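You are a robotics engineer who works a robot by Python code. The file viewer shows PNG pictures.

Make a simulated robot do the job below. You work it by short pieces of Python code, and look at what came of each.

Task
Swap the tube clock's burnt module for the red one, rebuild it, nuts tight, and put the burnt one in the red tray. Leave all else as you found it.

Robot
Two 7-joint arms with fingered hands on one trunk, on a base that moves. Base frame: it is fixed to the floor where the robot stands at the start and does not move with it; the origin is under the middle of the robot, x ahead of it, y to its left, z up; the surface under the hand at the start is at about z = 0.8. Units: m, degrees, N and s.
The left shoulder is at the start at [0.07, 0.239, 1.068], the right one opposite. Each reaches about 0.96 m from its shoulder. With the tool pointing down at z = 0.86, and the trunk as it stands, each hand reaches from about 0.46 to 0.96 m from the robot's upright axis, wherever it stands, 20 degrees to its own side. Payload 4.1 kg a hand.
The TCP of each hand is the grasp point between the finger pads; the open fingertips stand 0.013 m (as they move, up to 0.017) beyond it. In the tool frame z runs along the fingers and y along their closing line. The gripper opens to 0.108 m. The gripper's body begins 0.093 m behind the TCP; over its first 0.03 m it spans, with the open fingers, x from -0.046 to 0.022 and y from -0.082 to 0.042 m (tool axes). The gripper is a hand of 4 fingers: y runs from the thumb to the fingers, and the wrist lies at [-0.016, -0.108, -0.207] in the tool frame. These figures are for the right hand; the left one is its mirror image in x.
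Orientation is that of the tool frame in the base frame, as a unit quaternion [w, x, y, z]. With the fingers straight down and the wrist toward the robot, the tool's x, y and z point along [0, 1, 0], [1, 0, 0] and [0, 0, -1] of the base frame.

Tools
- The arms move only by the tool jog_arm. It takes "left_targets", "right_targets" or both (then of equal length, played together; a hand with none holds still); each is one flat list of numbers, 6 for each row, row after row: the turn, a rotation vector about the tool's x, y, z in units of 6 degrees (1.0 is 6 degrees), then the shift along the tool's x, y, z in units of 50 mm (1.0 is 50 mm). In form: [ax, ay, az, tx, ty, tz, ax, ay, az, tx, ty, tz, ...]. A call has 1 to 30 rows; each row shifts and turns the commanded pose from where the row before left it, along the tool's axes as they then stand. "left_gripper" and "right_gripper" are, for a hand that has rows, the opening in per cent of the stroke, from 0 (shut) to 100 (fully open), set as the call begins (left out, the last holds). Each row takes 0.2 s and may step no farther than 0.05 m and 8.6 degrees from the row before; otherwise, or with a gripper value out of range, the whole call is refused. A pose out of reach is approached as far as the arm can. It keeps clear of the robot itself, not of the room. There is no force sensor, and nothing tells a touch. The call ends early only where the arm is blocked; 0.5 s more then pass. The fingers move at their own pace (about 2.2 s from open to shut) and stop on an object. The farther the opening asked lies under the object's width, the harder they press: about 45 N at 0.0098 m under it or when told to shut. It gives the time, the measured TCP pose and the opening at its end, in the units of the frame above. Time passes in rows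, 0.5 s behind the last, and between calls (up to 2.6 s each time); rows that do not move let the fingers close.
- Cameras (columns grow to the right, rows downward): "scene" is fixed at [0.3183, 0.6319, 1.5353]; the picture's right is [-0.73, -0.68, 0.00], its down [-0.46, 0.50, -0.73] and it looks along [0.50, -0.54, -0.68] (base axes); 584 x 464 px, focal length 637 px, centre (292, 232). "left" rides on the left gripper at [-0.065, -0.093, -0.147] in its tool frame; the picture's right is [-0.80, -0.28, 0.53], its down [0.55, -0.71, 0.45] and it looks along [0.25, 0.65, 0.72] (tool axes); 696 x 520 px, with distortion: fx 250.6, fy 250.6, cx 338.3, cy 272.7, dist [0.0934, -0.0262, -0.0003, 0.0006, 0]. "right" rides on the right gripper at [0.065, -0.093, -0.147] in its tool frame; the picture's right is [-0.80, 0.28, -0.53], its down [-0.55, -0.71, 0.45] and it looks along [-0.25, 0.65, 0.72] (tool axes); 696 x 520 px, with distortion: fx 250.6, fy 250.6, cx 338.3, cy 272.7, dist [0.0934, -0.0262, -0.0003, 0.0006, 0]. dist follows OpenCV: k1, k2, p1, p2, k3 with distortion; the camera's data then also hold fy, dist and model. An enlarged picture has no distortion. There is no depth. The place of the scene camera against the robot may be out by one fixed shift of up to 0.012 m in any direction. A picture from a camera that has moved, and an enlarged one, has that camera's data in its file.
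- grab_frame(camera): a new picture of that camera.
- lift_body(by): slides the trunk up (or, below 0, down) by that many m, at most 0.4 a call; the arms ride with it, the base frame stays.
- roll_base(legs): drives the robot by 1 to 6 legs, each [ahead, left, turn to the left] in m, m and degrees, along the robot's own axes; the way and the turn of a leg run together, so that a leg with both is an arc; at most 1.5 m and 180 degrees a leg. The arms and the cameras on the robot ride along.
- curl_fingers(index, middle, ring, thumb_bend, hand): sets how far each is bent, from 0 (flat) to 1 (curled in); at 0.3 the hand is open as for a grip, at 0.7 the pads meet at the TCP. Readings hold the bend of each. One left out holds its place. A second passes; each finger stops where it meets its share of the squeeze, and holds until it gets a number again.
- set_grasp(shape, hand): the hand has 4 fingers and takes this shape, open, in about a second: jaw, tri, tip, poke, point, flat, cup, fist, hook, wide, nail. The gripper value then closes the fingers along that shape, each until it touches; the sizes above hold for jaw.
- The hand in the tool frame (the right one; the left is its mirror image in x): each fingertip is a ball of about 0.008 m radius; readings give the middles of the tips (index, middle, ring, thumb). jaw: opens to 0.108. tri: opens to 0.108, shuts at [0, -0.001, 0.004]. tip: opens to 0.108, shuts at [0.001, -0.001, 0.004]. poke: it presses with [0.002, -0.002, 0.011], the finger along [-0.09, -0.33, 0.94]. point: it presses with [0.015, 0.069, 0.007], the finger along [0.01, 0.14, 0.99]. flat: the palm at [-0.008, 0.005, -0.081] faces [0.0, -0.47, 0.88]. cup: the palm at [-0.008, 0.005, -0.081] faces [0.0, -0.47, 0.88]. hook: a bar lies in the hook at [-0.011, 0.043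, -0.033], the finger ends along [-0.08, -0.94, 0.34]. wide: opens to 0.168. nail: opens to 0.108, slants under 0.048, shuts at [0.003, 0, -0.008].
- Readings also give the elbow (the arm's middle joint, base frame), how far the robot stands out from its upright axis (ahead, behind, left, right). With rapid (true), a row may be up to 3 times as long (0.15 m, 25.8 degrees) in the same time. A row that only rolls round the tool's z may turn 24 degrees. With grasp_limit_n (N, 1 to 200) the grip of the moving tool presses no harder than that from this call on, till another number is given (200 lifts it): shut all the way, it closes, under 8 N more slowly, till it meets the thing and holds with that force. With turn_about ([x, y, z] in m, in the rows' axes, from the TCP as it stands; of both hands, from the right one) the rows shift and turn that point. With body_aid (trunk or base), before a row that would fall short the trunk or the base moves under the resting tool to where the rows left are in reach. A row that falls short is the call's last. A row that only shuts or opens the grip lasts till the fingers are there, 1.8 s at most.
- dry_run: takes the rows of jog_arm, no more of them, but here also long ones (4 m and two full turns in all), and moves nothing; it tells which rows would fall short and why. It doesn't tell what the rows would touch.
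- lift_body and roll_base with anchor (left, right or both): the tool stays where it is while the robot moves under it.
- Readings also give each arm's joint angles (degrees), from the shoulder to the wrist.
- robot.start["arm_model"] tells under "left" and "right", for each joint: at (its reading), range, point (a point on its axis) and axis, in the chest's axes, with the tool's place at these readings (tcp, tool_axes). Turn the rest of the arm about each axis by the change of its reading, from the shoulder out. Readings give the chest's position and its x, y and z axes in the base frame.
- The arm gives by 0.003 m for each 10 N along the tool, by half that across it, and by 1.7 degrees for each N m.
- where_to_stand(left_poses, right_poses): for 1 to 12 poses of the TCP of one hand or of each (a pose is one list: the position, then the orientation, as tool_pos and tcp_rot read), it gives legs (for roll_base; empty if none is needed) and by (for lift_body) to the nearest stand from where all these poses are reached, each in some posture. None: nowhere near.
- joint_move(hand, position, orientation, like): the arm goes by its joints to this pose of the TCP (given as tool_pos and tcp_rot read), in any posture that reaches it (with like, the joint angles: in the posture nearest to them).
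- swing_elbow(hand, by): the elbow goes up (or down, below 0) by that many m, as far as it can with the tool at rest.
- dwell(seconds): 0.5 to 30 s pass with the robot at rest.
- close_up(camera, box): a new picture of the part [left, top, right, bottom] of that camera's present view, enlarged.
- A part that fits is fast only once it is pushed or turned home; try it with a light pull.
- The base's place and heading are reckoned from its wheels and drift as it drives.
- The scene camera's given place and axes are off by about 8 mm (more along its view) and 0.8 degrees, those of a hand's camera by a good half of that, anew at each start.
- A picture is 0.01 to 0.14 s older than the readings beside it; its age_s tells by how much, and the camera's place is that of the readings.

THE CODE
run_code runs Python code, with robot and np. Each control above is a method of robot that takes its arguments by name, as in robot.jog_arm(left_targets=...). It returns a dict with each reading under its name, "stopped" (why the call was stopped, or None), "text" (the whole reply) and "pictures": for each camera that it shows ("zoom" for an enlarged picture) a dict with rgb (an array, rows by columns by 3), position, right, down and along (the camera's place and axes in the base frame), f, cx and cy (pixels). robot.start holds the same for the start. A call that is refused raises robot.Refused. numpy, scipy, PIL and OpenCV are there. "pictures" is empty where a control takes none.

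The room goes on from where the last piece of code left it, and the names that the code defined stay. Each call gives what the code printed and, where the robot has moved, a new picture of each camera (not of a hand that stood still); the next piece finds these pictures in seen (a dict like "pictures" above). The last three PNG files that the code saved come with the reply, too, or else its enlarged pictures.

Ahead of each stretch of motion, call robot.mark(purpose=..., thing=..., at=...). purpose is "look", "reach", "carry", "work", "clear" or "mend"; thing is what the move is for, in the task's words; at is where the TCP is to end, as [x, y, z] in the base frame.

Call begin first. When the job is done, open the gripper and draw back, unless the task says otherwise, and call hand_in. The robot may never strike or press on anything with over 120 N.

Request:
begin()

```text
The code runs in /workdir/runs/start0.
clock: 0.0
left_tool_pos: [0.4771, 0.476, 1.0274]
left_tcp_rot: [0.0, 0.708, 0.707, -0.001]
left_opening: 0.1076
left_shape: jaw
left_bend: [0.3, 0.3, 0.3, 0.3]
left_fingertips: [[-0.0094, 0.0603, 0.0042], [0.0093, 0.062, 0.0041], [0.0286, 0.0627, -0.0001], [0.0066, -0.0622, 0.0018]]
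left_joint angles: [-1.2, 88.0, 30.9, 130.4, 84.1, -85.3, 39.1]
left_elbow: [0.0931, 0.6201, 1.0704]
right_tool_pos: [0.6071, 0.0777, 1.0247]
right_tcp_rot: [0.0, 0.707, 0.707, -0.001]
right_opening: 0.1073
right_shape: jaw
right_bend: [0.3, 0.3, 0.3, 0.3]
right_fingertips: [[0.0093, 0.0604, 0.0041], [-0.0103, 0.0624, 0.0036], [-0.0275, 0.062, 0.0], [-0.0081, -0.0619, 0.0015]]
right_joint angles: [100.2, 31.1, -62.1, 88.0, -113.2, 94.9, -105.4]
right_elbow: [0.4607, -0.2696, 1.1915]
trunk travel left (down, up): [-0.575, 0.365]
robot x, y, heading: [0.0038, 0.0029, -0.2]
stands out: [0.688, 0.289, 0.697, 0.335]
chest position: [0.0035, 0.0029, 1.0671]
chest axes: [[1.0, 0.0, -0.0035], [0.0, 1.0, -0.0021], [0.0035, 0.0021, 1.0]]
at 0 s; pictures: scene, right, left
```

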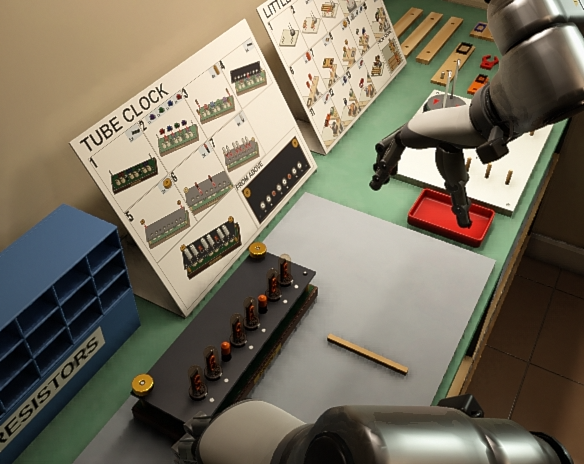

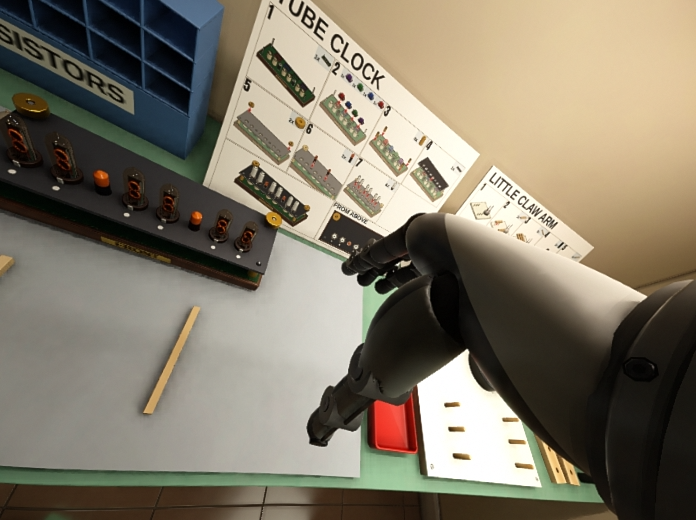

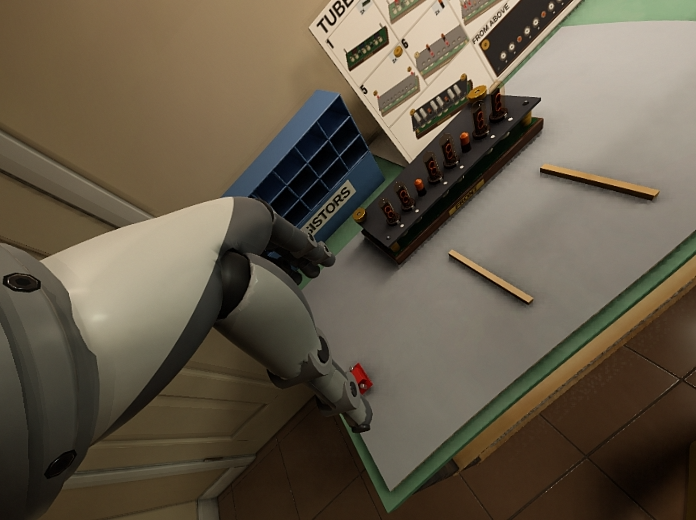

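```python
import json
print(robot.start.keys())
for k,v in robot.start['pictures'].items():
    print(k,{a:b for a,b in v.items() if a!='rgb'})
print(robot.start['arm_model'])
from PIL import Image
def save(p,name): Image.fromarray(np.asarray(p['rgb']).astype(np.uint8)).save(name)
r=robot.close_up(camera='scene',box=[60,10,330,320]); save(r['pictures']['zoom'],'a.png')
print(r['text'])
r=robot.close_up(camera='scene',box=[120,230,340,450]); save(r['pictures']['zoom'],'b.png')
r=robot.close_up(camera='right',box=[200,0,480,260]); save(r['pictures']['zoom'],'c.png')
```

```text
dict_keys(['stopped', 'text', 'clock', 'left_tool_pos', 'left_tcp_rot', 'left_opening', 'left_shape', 'left_bend', 'left_fingertips', 'left_joint angles', 'left_elbow', 'right_tool_pos', 'right_tcp_rot', 'right_opening', 'right_shape', 'right_bend', 'right_fingertips', 'right_joint angles', 'right_elbow', 'trunk travel left (down, up)', 'robot x, y, heading', 'stands out', 'chest position', 'chest axes', 'pictures', 'arm_model'])
scene {'position': array([0.3183, 0.6319, 1.5353]), 'right': array([-0.7343, -0.6788,  0.    ]), 'down': array([-0.4634,  0.5013, -0.7307]), 'along': array([ 0.496 , -0.5366, -0.6827]), 'f': 637.4, 'cx': 292.0, 'cy': 232.0, 'age_s': 0.038}
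right {'position': array([0.5139, 0.1432, 1.1734]), 'right': array([ 0.2848, -0.7971,  0.5326]), 'down': array([-0.7066, -0.55  , -0.4452]), 'along': array([ 0.6477, -0.2495, -0.7198]), 'f': 250.6, 'cx': 338.3, 'cy': 272.7, 'fy': 250.6, 'dist': array([ 0.0934, -0.0262, -0.0003,  0.0006,  0.    ]), 'model': 'radial', 'age_s': 0.033}
left {'position': array([0.3843, 0.4107, 1.1744]), 'right': array([-0.2843, -0.799 , -0.53  ]), 'down': array([-0.7069,  0.5481, -0.4471]), 'along': array([ 0.6477,  0.2476, -0.7206]), 'f': 250.6, 'cx': 338.3, 'cy': 272.7, 'fy': 250.6, 'dist': array([ 0.0934, -0.0262, -0.0003,  0.0006,  0.    ]), 'model': 'radial', 'age_s': 0.024}
{'left': {'at': [-1.21, 87.95, 30.87, 130.35, 84.06, -85.28, 39.1], 'range': [[-66.0, 170.0], [-23.0, 147.0], [-147.0, 147.0], [2.0, 144.0], [-164.0, 164.0], [-115.0, 115.0], [-172.0, 172.0]], 'point': [[0.0663, 0.1634, 0.0009], [0.0658, 0.237, 0.001], [0.065, 0.3518, -0.0028], [0.0905, 0.6204, 0.0039], [0.1783, 0.5783, 0.0557], [0.3602, 0.4874, 0.1709], [0.3936, 0.4876, 0.1272]], 'axis': [[0.001, -0.9547, -0.2975], [0.9998, 0.0063, -0.0167], [0.0069, -0.9994, 0.0336], [0.4988, -0.0257, -0.8663], [-0.6649, 0.6298, -0.4015], [-0.5014, -0.7748, -0.3852], [-0.6066, -0.0027, 0.795]], 'slides': [False, False, False, False, False, False, False], 'tcp': [0.4697, 0.4719, -0.0354], 'tool_axes': [[-0.0001, 1.0, 0.0034], [1.0, 0.0, 0.006], [0.006, 0.0034, -1.0]]}, 'right': {'at': [100.16, 31.06, -62.15, 88.0, -113.24, 94.92, -105.42], 'range': [[-66.0, 170.0], [-23.0, 147.0], [-147.0, 147.0], [2.0, 144.0], [-164.0, 164.0], [-115.0, 115.0], [-172.0, 172.0]], 'point': [[0.0663, -0.1679, 0.0002], [0.0876, -0.234, 0.0246], [0.1973, -0.2545, 0.0518], [0.4571, -0.272, 0.1225], [0.5039, -0.1773, 0.1543], [0.4895, 0.0556, 0.1683], [0.5229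, 0.0557, 0.1246]], 'axis': [[-0.001, -0.956, 0.2935], [0.1797, -0.2889, -0.9403], [0.9548, -0.1788, 0.2374], [-0.2695, -0.1839, 0.9453], [0.1586, 0.9597, 0.232], [-0.7664, 0.2678, -0.5839], [0.6066, 0.0026, -0.795]], 'slides': [False, False, False, False, False, False, False], 'tcp': [0.599, 0.0725, -0.038], 'tool_axes': [[0.0, 1.0, 0.0032], [1.0, 0.0, 0.006], [0.006, 0.0032, -1.0]]}}
1.50 times; it has an f, cx and cy of its own
at 0 s; pictures: a.png, b.png, c.png
```

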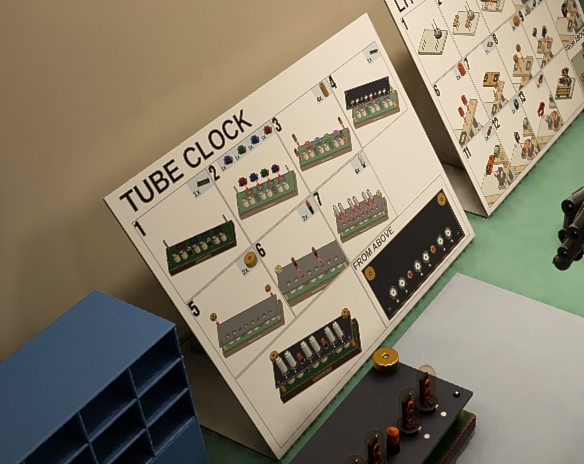

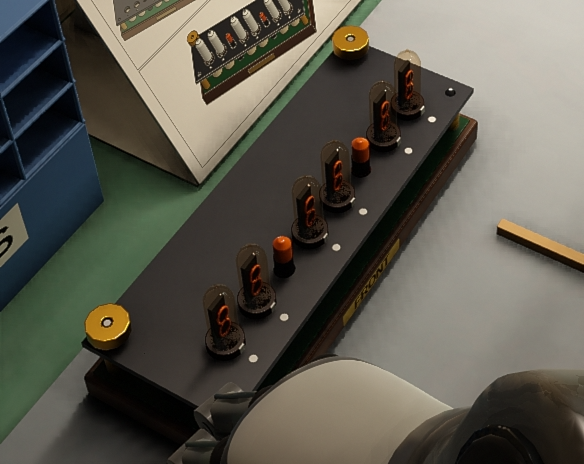

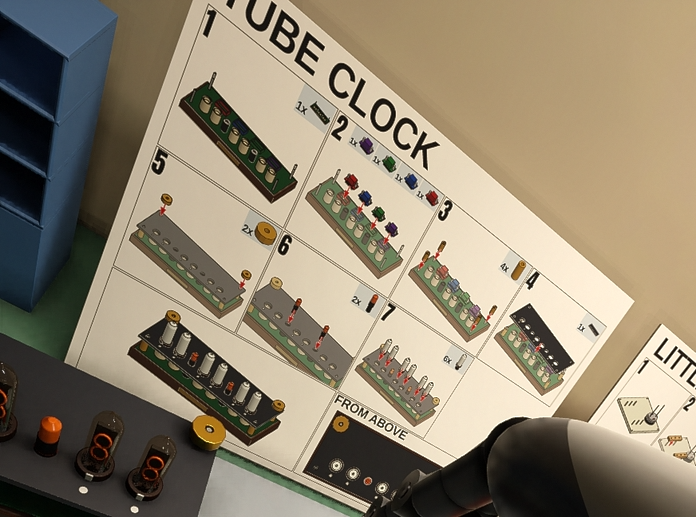

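```python
def zoom(cam,box,name=None):
    r=robot.close_up(camera=cam,box=[float(b) for b in box]); p=r['pictures']['zoom']
    if name: save(p,name)
    return p
zoom('scene',[100,130,180,210],'a.png')
zoom('scene',[140,80,220,160],'b.png')
zoom('scene',[185,55,275,135],'c.png')
```

```text
at 0 s; pictures: a.png, b.png, c.png
```

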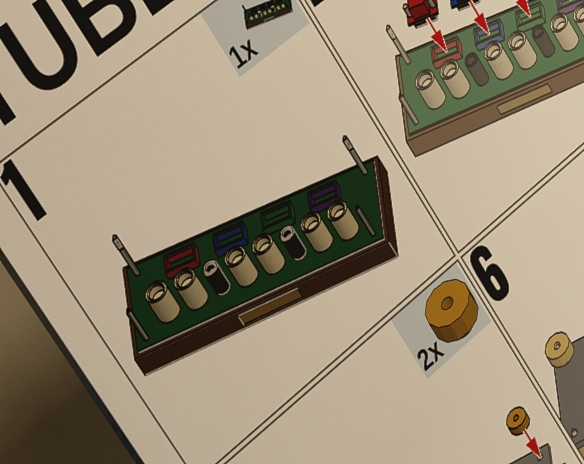

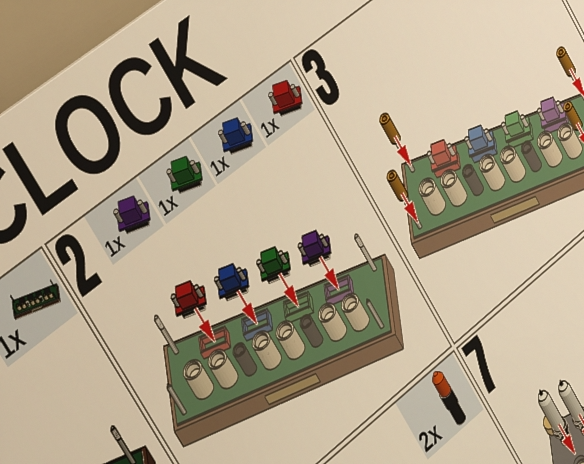

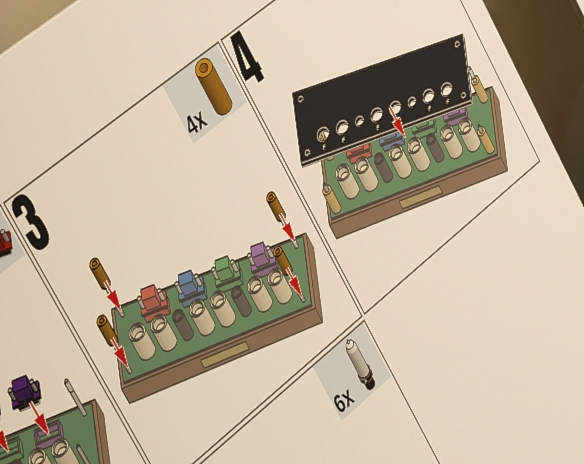

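```python
zoom('scene',[125,170,215,250],'a.png')
zoom('scene',[180,125,270,205],'b.png')
zoom('scene',[170,135,320,285],'c.png')
```

```text
at 0 s; pictures: a.png, b.png, c.png
```

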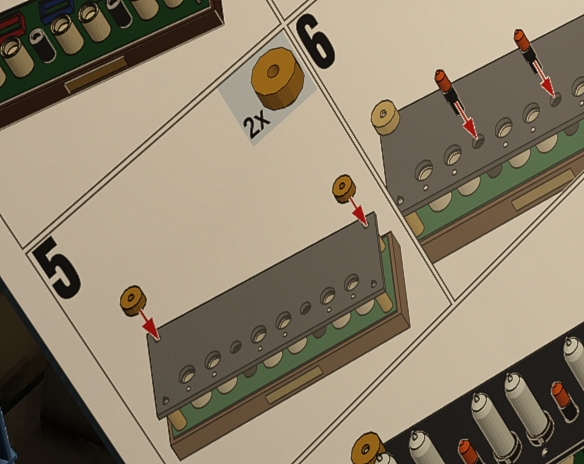

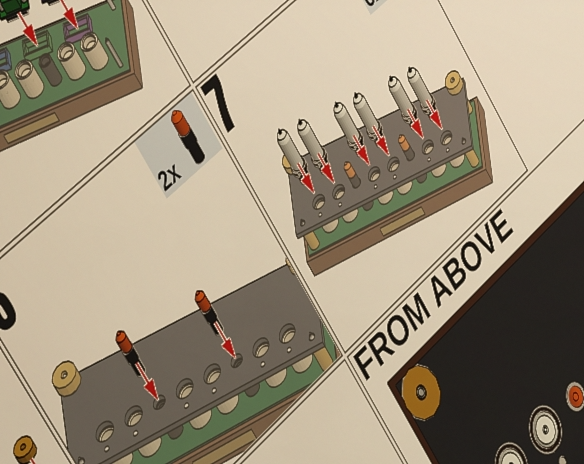

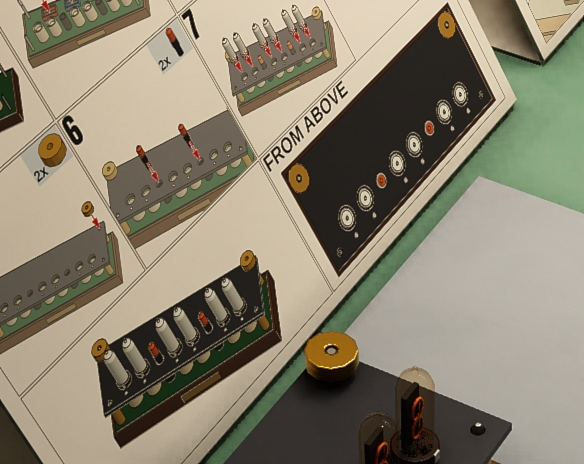

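```python
zoom('scene',[180,320,260,410],'a.png')
zoom('scene',[240,235,330,325],'b.png')
zoom('scene',[120,360,210,450],'c.png')
```

```text
at 0 s; pictures: a.png, b.png, c.png
```

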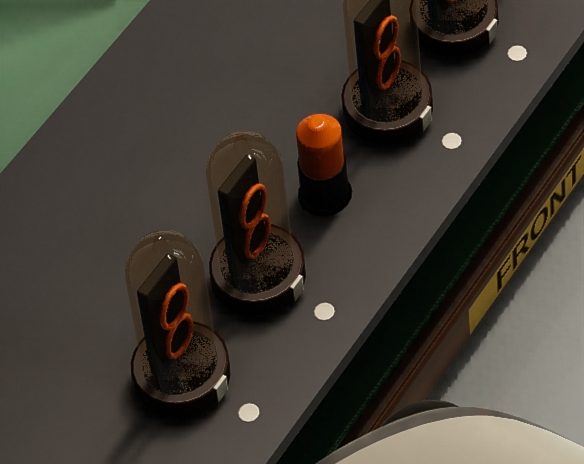

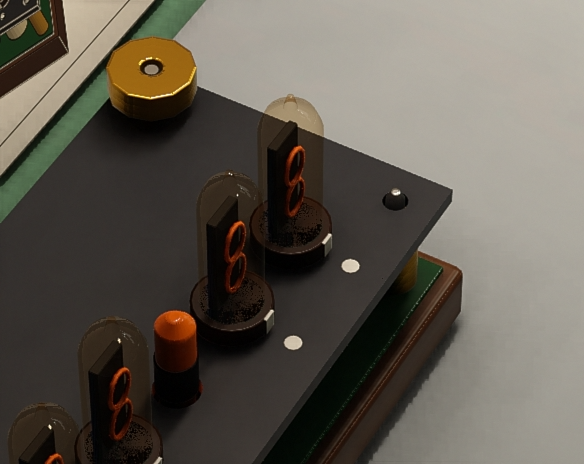

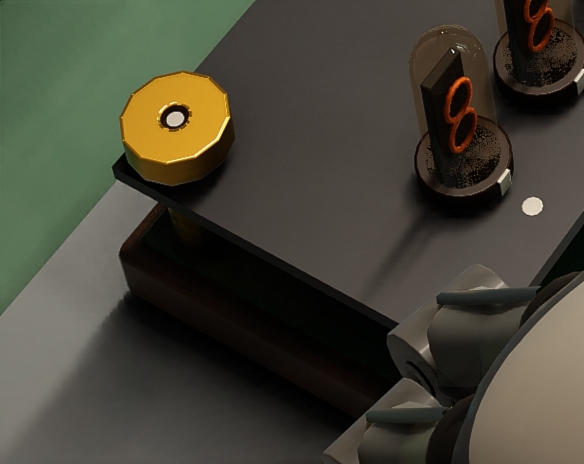

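```python
zoom('right',[0,80,150,230],'a.png')
zoom('right',[140,170,300,300],'b.png')
zoom('left',[340,70,560,280],'c.png')
```

```text
at 0 s; pictures: a.png, b.png, c.png
```

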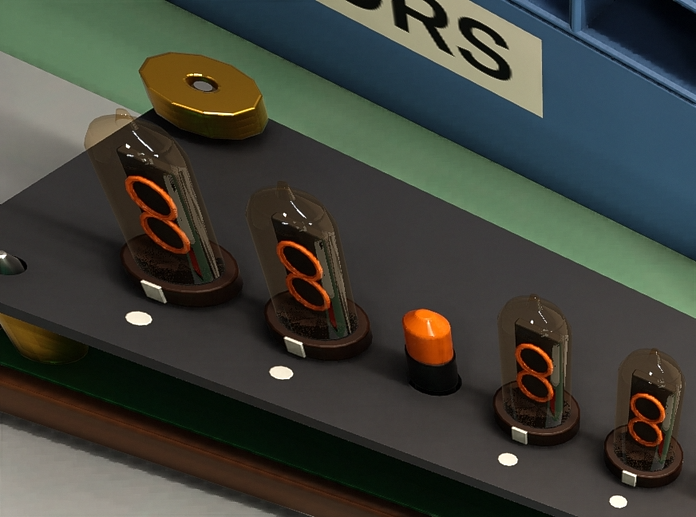

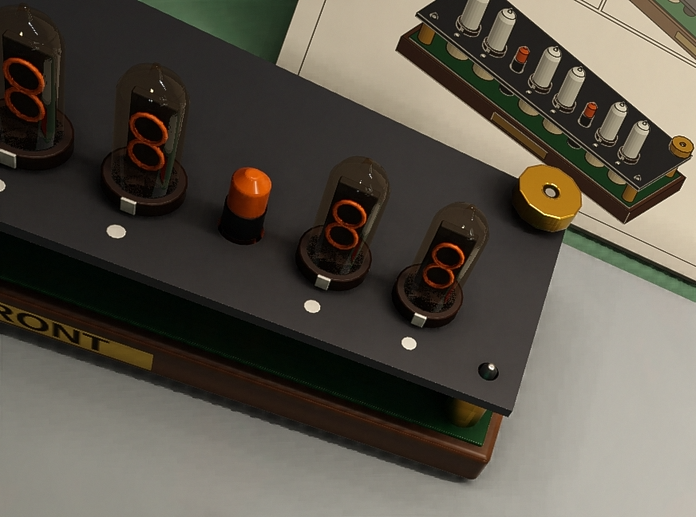

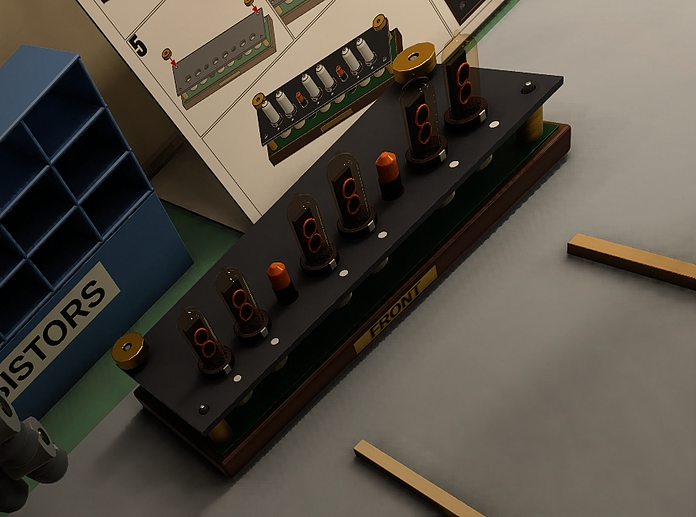

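```python
zoom('left',[320,345,400,405],'a.png')
zoom('scene',[390,170,510,260],'b.png')
zoom('scene',[205,125,245,160],'c.png')
```

```text
at 0 s; pictures: a.png, b.png, c.png
```

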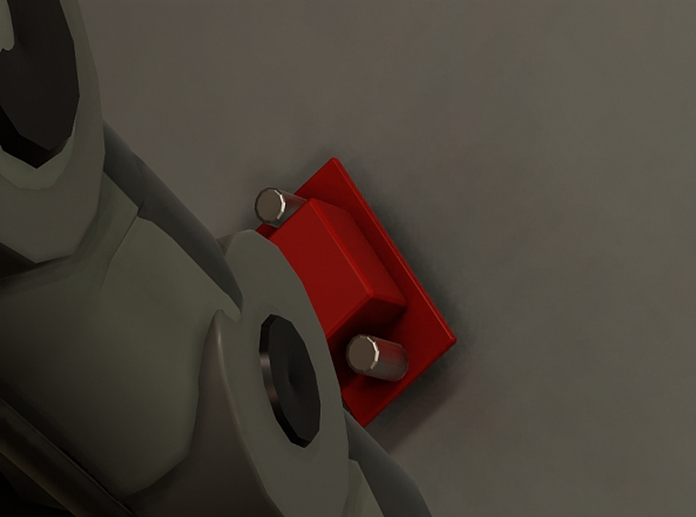

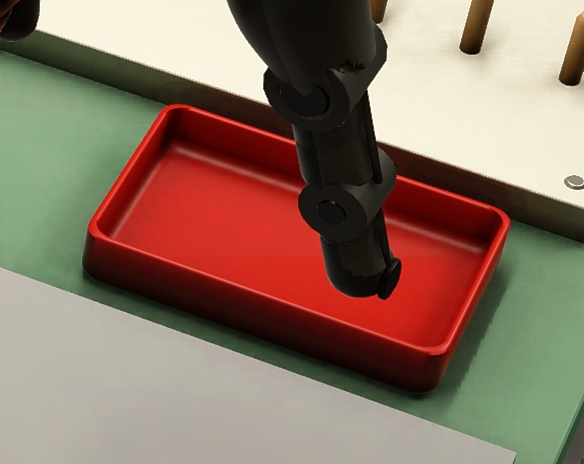

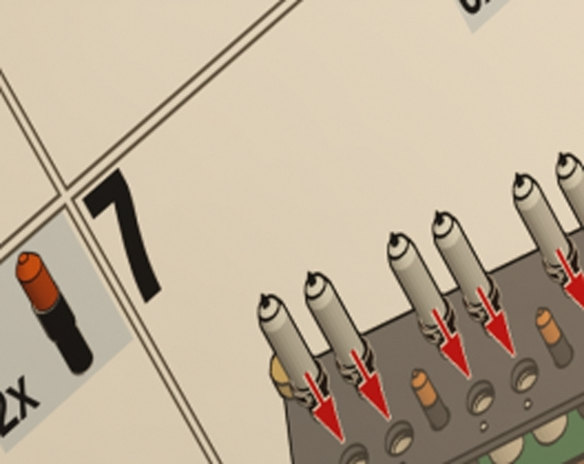

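```python
import cv2
from scipy.spatial.transform import Rotation as Rot
from scipy.optimize import least_squares
np.set_printoptions(precision=4,suppress=True,linewidth=150)
def ray(p,u,v):
    f=p['f']; fy=p.get('fy',f)
    if p.get('dist') is not None and np.any(np.asarray(p['dist'])!=0):
        K=np.array([[f,0,p['cx']],[0,fy,p['cy']],[0,0,1.]])
        q=cv2.undistortPointsIter(np.array([[[u,v]]],float),K,np.asarray(p['dist'],float),None,None,(cv2.TERM_CRITERIA_COUNT|cv2.TERM_CRITERIA_EPS,50,1e-9))[0,0]
    else: q=((u-p['cx'])/f,(v-p['cy'])/fy)
    d=q[0]*np.asarray(p['right'])+q[1]*np.asarray(p['down'])+np.asarray(p['along'])
    return np.asarray(p['position'],float),d/np.linalg.norm(d)
def proj(p,X):
    X=np.atleast_2d(X)-np.asarray(p['position'])
    z=X@p['along']; x=X@p['right']/z; y=X@p['down']/z
    if p.get('dist') is not None:
        k1,k2,p1,p2,k3=p['dist']; r2=x*x+y*y; s=1+k1*r2+k2*r2*r2+k3*r2**3
        x,y=x*s+2*p1*x*y+p2*(r2+2*x*x), y*s+p1*(r2+2*y*y)+2*p2*x*y
    return np.stack([p['cx']+p['f']*x,p['cy']+p.get('fy',p['f'])*y],-1).squeeze()
def onz(p,u,v,z):
    o,d=ray(p,u,v); return o+d*(z-o[2])/d[2]
def tri(obs):
    A=np.zeros((3,3)); b=np.zeros(3); rs=[ray(*o) for o in obs]
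    for o,d in rs:
        M=np.eye(3)-np.outer(d,d); A+=M; b+=M@o
    X=np.linalg.solve(A,b)
    return X,np.array([np.linalg.norm(np.cross(X-o,d)) for o,d in rs])
S0=robot.start['pictures']
zs=zoom('scene',[120,230,340,450],'a.png')
zr=zoom('right',[0,70,300,300],'b.png')
zl=zoom('left',[340,70,560,280],'c.png')
for z in (zs,zr,zl): print({a:b for a,b in z.items() if a!='rgb'}, z['rgb'].shape)
def blobs(p,th=150,amin=15,amax=900):
    im=np.asarray(p['rgb']).astype(np.uint8); m=(im.min(2)>th).astype(np.uint8)
    n,l,st,c=cv2.connectedComponentsWithStats(m)
    return [(np.round(c[i],1),st[i,4]) for i in range(1,n) if amin<st[i,4]<amax]
for z,t in ((zs,140),(zr,150),(zl,100)): print(blobs(z,t,20,200))
```

```text
{'position': array([0.3183, 0.6319, 1.5353]), 'right': array([-0.7343, -0.6788,  0.    ]), 'down': array([-0.4634,  0.5013, -0.7307]), 'along': array([ 0.496 , -0.5366, -0.6827]), 'f': 1344.4, 'cx': 422.8, 'cy': 4.2, 'age_s': 0.038} (464, 584, 3)
{'position': array([0.5139, 0.1432, 1.1734]), 'right': array([ 0.2848, -0.7971,  0.5326]), 'down': array([-0.7066, -0.55  , -0.4452]), 'along': array([ 0.6477, -0.2495, -0.7198]), 'f': 587.4, 'cx': 758.6, 'cy': 453.2, 'age_s': 0.033} (517, 696, 3)
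{'position': array([0.3843, 0.4107, 1.1744]), 'right': array([-0.2843, -0.799 , -0.53  ]), 'down': array([-0.7069,  0.5481, -0.4471]), 'along': array([ 0.6477,  0.2476, -0.7206]), 'f': 645.2, 'cx': 75.2, 'cy': 498.4, 'age_s': 0.024} (517, 696, 3)
[(array([246.2,  12.8]), np.int32(23)), (array([234.3,  20.1]), np.int32(24)), (array([199.4,  41.7]), np.int32(22)), (array([431.5, 118.8]), np.int32(32)), (array([477.5, 123.2]), np.int32(26)), (array([408.1, 150.2]), np.int32(33)), (array([362.9, 211.1]), np.int32(32)), (array([336. , 246.8]), np.int32(33)), (array([283.8, 316.6]), np.int32(33)), (array([252.9, 358. ]), np.int32(41)), (array([411.9, 385.9]), np.int32(164))]
[(array([ 50.2, 233.7]), np.int32(49)), (array([140.8, 268.6]), np.int32(43)), (array([286.2, 323.6]), np.int32(68)), (array([356.7, 350.5]), np.int32(58)), (array([470.7, 394.1]), np.int32(51)), (array([527. , 415.8]), np.int32(49))]
[(array([366.1,  48.2]), np.int32(60)), (array([350.2,  56. ]), np.int32(65)), (array([438.7,  58.1]), np.int32(45)), (array([53. , 81.2]), np.int32(65)), (array([323.5,  72.1]), np.int32(65)), (array([309.3,  81.4]), np.int32(63)), (array([285.3, 100. ]), np.int32(43)), (array([271. , 108.5]), np.int32(40)), (array([493.8, 123.7]), np.int32(43)), (array([453.7, 163.5]), np.int32(42)), (array([382. , 234.4]), np.int32(39)), (array([343.4, 272.6]), np.int32(37)), (array([274.3, 340.8]), np.int32(33)), (array([237. , 377.7]), np.int32(33))]
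at 0 s; pictures: a.png, b.png, c.png
```

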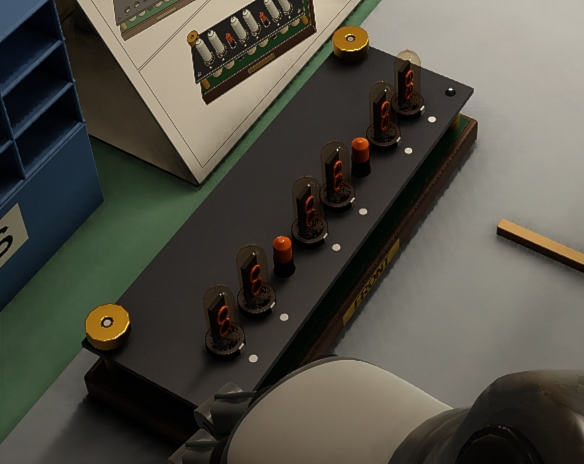

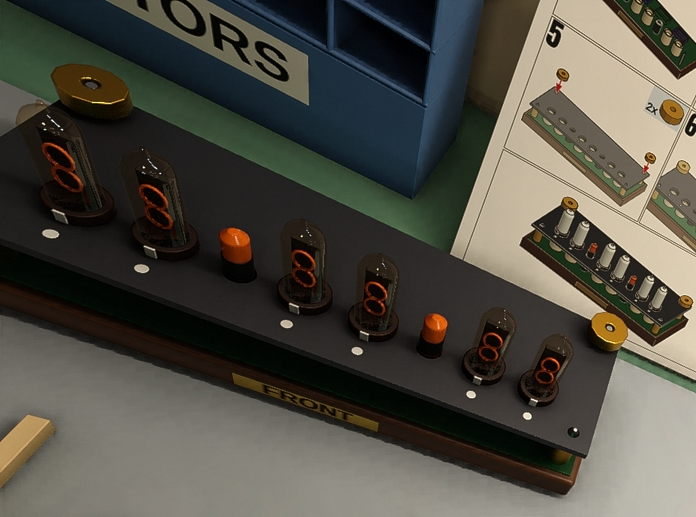

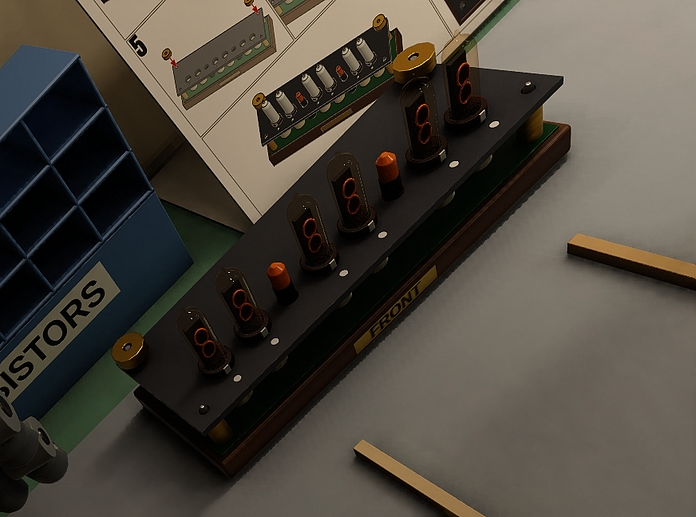

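```python
ds=[(252.9,358),(283.8,316.6),(336,246.8),(362.9,211.1),(408.1,150.2),(431.5,118.8)]
dr=[(50.2,233.7),(140.8,268.6),(286.2,323.6),(356.7,350.5),(470.7,394.1),(527,415.8)]
dl=[(237,377.7),(274.3,340.8),(343.4,272.6),(382,234.4),(453.7,163.5),(493.8,123.7)]
for a,b,c in zip(ds,dr,dl):
    print(tri([(zs,*a),(zr,*b),(zl,*c)]), tri([(zr,*b),(zl,*c)]))
F={'nutL':[(107,322.5),(92,84),(128.5,347.5)],'nutR':[(350.5,38),(609.5,328),(414,57.5)],
'pinR':[(451,91),(575,429.5),(528,85)],'cornFR':[(473.5,87),(586,455),(563,76)],
'lamp1':[(282,238),(235,231),(276,263)],'lamp2':[(360,140),(436,317),(386,152)]}
for k,(a,b,c) in F.items():
    print(k,tri([(zs,*a),(zr,*b),(zl,*c)]), tri([(zr,*b),(zl,*c)]))
```

```text
(array([0.6711, 0.3872, 0.8606]), array([0.0063, 0.0078, 0.0018])) (array([0.6669, 0.3867, 0.8611]), array([0.0046, 0.0046]))
(array([0.6791, 0.356 , 0.8602]), array([0.006 , 0.0077, 0.0019])) (array([0.6749, 0.3557, 0.8607]), array([0.0046, 0.0046]))
(array([0.6938, 0.2993, 0.8593]), array([0.0053, 0.0071, 0.002 ])) (array([0.6899, 0.2992, 0.8601]), array([0.0044, 0.0044]))
(array([0.7019, 0.268 , 0.8588]), array([0.0048, 0.0068, 0.0021])) (array([0.6981, 0.268 , 0.8597]), array([0.0043, 0.0043]))
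(array([0.7167, 0.211 , 0.858 ]), array([0.0042, 0.0065, 0.0023])) (array([0.7128, 0.2113, 0.8594]), array([0.0042, 0.0042]))
(array([0.7248, 0.1794, 0.8574]), array([0.0039, 0.0063, 0.0025])) (array([0.7209, 0.1799, 0.8592]), array([0.0043, 0.0043]))
nutL (array([0.7427, 0.4341, 0.874 ]), array([0.0063, 0.0068, 0.0011])) (array([0.7383, 0.4337, 0.8741]), array([0.0036, 0.0036]))
nutR (array([0.811 , 0.1716, 0.8703]), array([0.0034, 0.0055, 0.0023])) (array([0.8072, 0.1726, 0.8714]), array([0.0037, 0.0037]))
pinR (array([0.7326, 0.1521, 0.8593]), array([0.0027, 0.0053, 0.0027])) (array([0.7294, 0.1526, 0.8611]), array([0.0039, 0.0039]))
cornFR (array([0.7235, 0.1379, 0.8574]), array([0.0039, 0.0062, 0.0024])) (array([0.7195, 0.1388, 0.8593]), array([0.0041, 0.0041]))
lamp1 (array([0.7049, 0.3313, 0.8891]), array([0.0053, 0.0066, 0.0014])) (array([0.7006, 0.3309, 0.89  ]), array([0.0038, 0.0038]))
lamp2 (array([0.7271, 0.244 , 0.8882]), array([0.0041, 0.0062, 0.0022])) (array([0.7226, 0.2439, 0.89  ]), array([0.004, 0.004]))
at 0 s; pictures: none, as the robot has not moved
```

```python
z1=zoom('scene',[290,170,520,400],'a.png')
z2=zoom('right',[0,220,400,500],'b.png')
z3=zoom('left',[420,100,696,330],'c.png')
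```

```text
at 0 s; pictures: a.png, b.png, c.png
```

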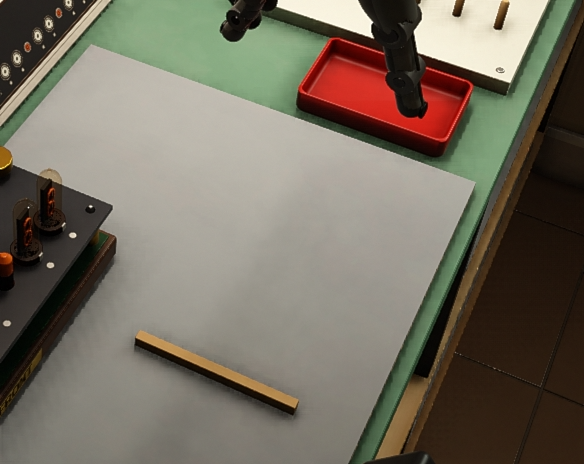

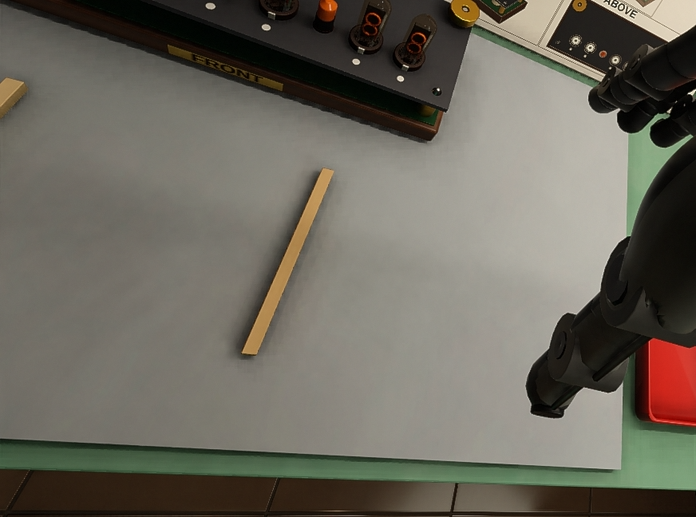

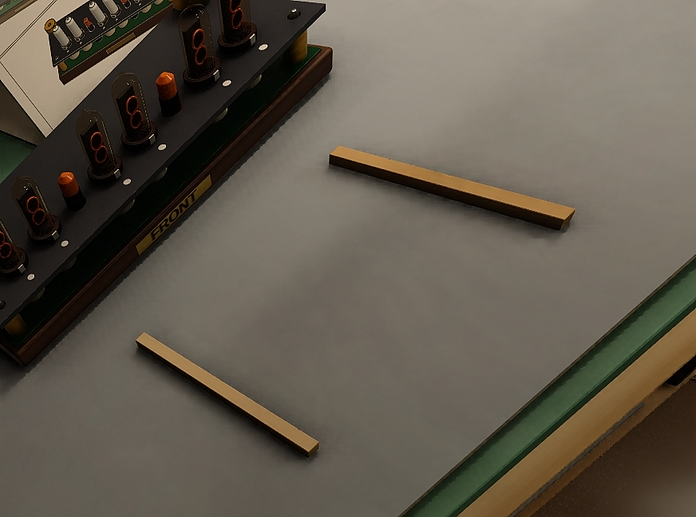

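```python
print(tri([(z1,141,331),(z2,334,170),(z3,340,146.5)]))
print(tri([(z1,135,338),(z2,323,169),(z3,329.5,153.5)]))
print(tri([(z1,298.5,400),(z2,257,354),(z3,575,208)]))
print(tri([(z1,295,408),(z2,242,352),(z3,563.5,220)]))
print('mat corner',tri([(z1,475,182),(z2,621,469)]))
def ortho(p,z,x0=0.35,x1=1.05,y0=-0.2,y1=0.75,s=1000,grid=0.05):
    W=int((y1-y0)*s);H=int((x1-x0)*s)
    yy,xx=np.meshgrid(y1-np.arange(W)/s,x1-np.arange(H)/s)
    P=np.stack([xx,yy,np.full_like(xx,z)],-1).reshape(-1,3)
    uv=proj(p,P).reshape(H,W,2).astype(np.float32)
    D=(P-p['position']); zz=(D@p['along']); r=np.hypot(D@p['right'],D@p['down'])/np.maximum(zz,1e-6)
    bad=((zz<0)|(r>1.8)).reshape(H,W); uv[bad]=-10
    im=cv2.remap(np.asarray(p['rgb']).astype(np.uint8),uv[...,0],uv[...,1],cv2.INTER_CUBIC)
    if grid:
      for x in np.arange(np.ceil(x0/grid)*grid,x1,grid):
        v=int(round((x1-x)*s)); cv2.line(im,(0,v),(12,v),(0,255,255),1); cv2.putText(im,'%.2f'%x,(14,v+4),0,0.4,(0,255,255),1)
        for y in np.arange(np.ceil(y0/grid)*grid,y1,grid):
            cv2.drawMarker(im,(int(round((y1-y)*s)),v),(0,255,255),cv2.MARKER_CROSS,5,1)
      for y in np.arange(np.ceil(y0/grid)*grid,y1,grid):
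        u=int(round((y1-y)*s)); cv2.putText(im,'%.2f'%y,(u-14,12),0,0.4,(0,255,255),1)
    return im
for k,n in (('scene','a'),('right','b'),('left','c')):
    Image.fromarray(ortho(S0[k],0.803)).save(n+'.png')
```

```text
(array([0.6567, 0.1805, 0.8094]), array([0.0043, 0.0059, 0.0016]))
(array([0.6552, 0.1877, 0.8094]), array([0.005 , 0.0076, 0.0028]))
(array([0.5404, 0.1513, 0.8107]), array([0.0058, 0.0074, 0.0017]))
(array([0.5383, 0.1587, 0.8106]), array([0.0057, 0.0071, 0.0014]))
mat corner (array([ 0.5613, -0.1215,  0.8033]), array([0.0053, 0.0053]))
at 0 s; pictures: a.png, b.png, c.png
```

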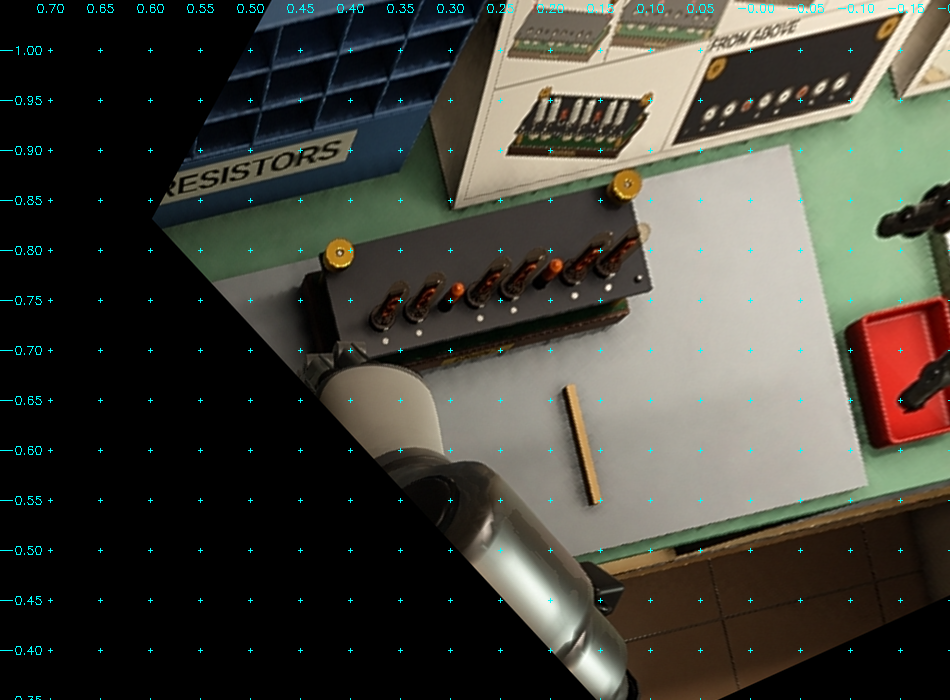

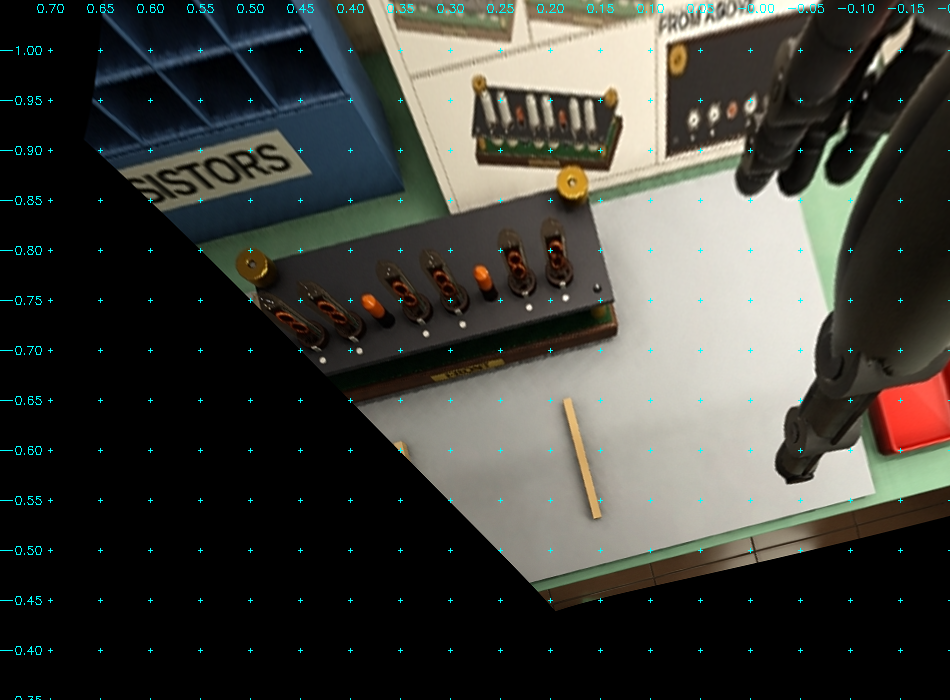

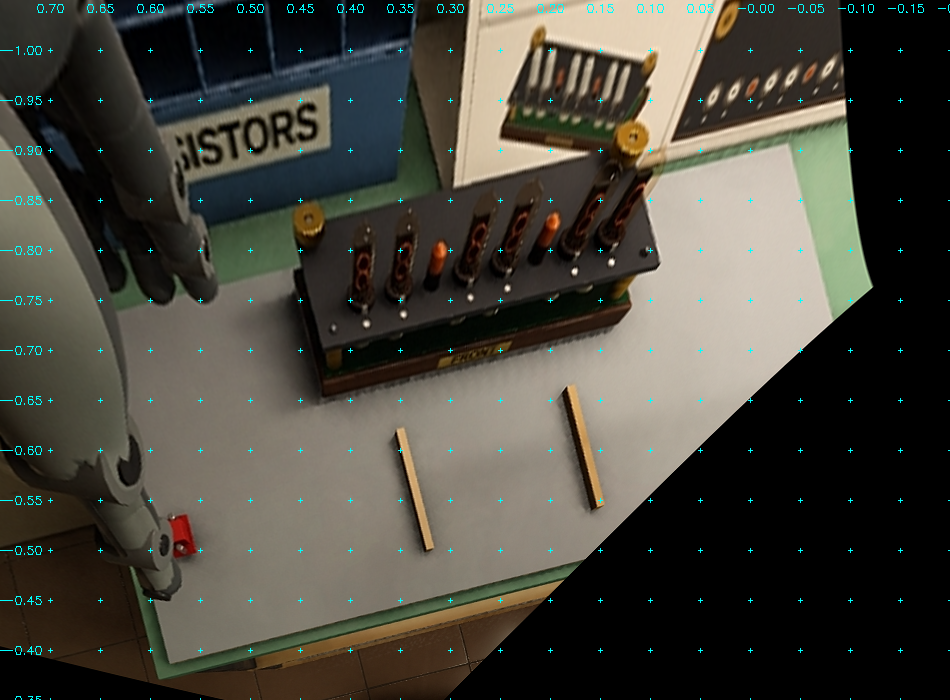

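```python
def Rq(q): return Rot.from_quat([q[1],q[2],q[3],q[0]]).as_matrix()
def qR(R):
    q=Rot.from_matrix(R).as_quat(); return [q[3],q[0],q[1],q[2]]
st=robot.start
print(st['left_tool_pos'],st['left_tcp_rot'],type(st['left_tool_pos']))
def tipsW(r,h): return np.array(r[h+'_tool_pos'])+np.array(r[h+'_fingertips'])@Rq(r[h+'_tcp_rot']).T
def bright(im,g=0.55): return (255*(np.asarray(im)/255.)**g).astype(np.uint8)
def drawtips(p,T,im=None):
    im=bright(p['rgb']).copy() if im is None else im
    for t in T:
        d=t-p['position']; n=d/np.linalg.norm(d); a=np.cross(n,[0,0,1.]); a/=np.linalg.norm(a); b=np.cross(n,a)
        th=np.linspace(0,2*np.pi,40); c=proj(p,t+0.008*(np.outer(np.cos(th),a)+np.outer(np.sin(th),b)))
        cv2.polylines(im,[np.round(c*16).astype(np.int32)],True,(0,255,0),1,cv2.LINE_AA,4)
    return im
ims=[]
for h in ('left','right'):
    T=tipsW(st,h); uv=proj(S0[h],T); print(uv)
    for c in (uv[:3].mean(0),uv[3]):
        p=zoom(h,[c[0]-58,c[1]-43,c[0]+58,c[1]+43]); ims.append(drawtips(p,T))
Image.fromarray(np.hstack(ims[:2])).save('a.png'); Image.fromarray(np.hstack(ims[2:])).save('b.png')
T=tipsW(st,'right'); p=zoom('scene',[355,135,485,240]); Image.fromarray(drawtips(p,T)).save('c.png')
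```

```text
[0.4771, 0.476, 1.0274] [0.0, 0.708, 0.707, -0.001] <class 'list'>
[[329.3363 261.4179]
 [312.5161 271.6037]
 [293.2173 280.5708]
 [360.7958 422.8016]]
[[346.2746 261.9959]
 [364.0964 272.2467]
 [380.893  281.0926]
 [316.6271 422.3876]]
at 0 s; pictures: a.png, b.png, c.png
```

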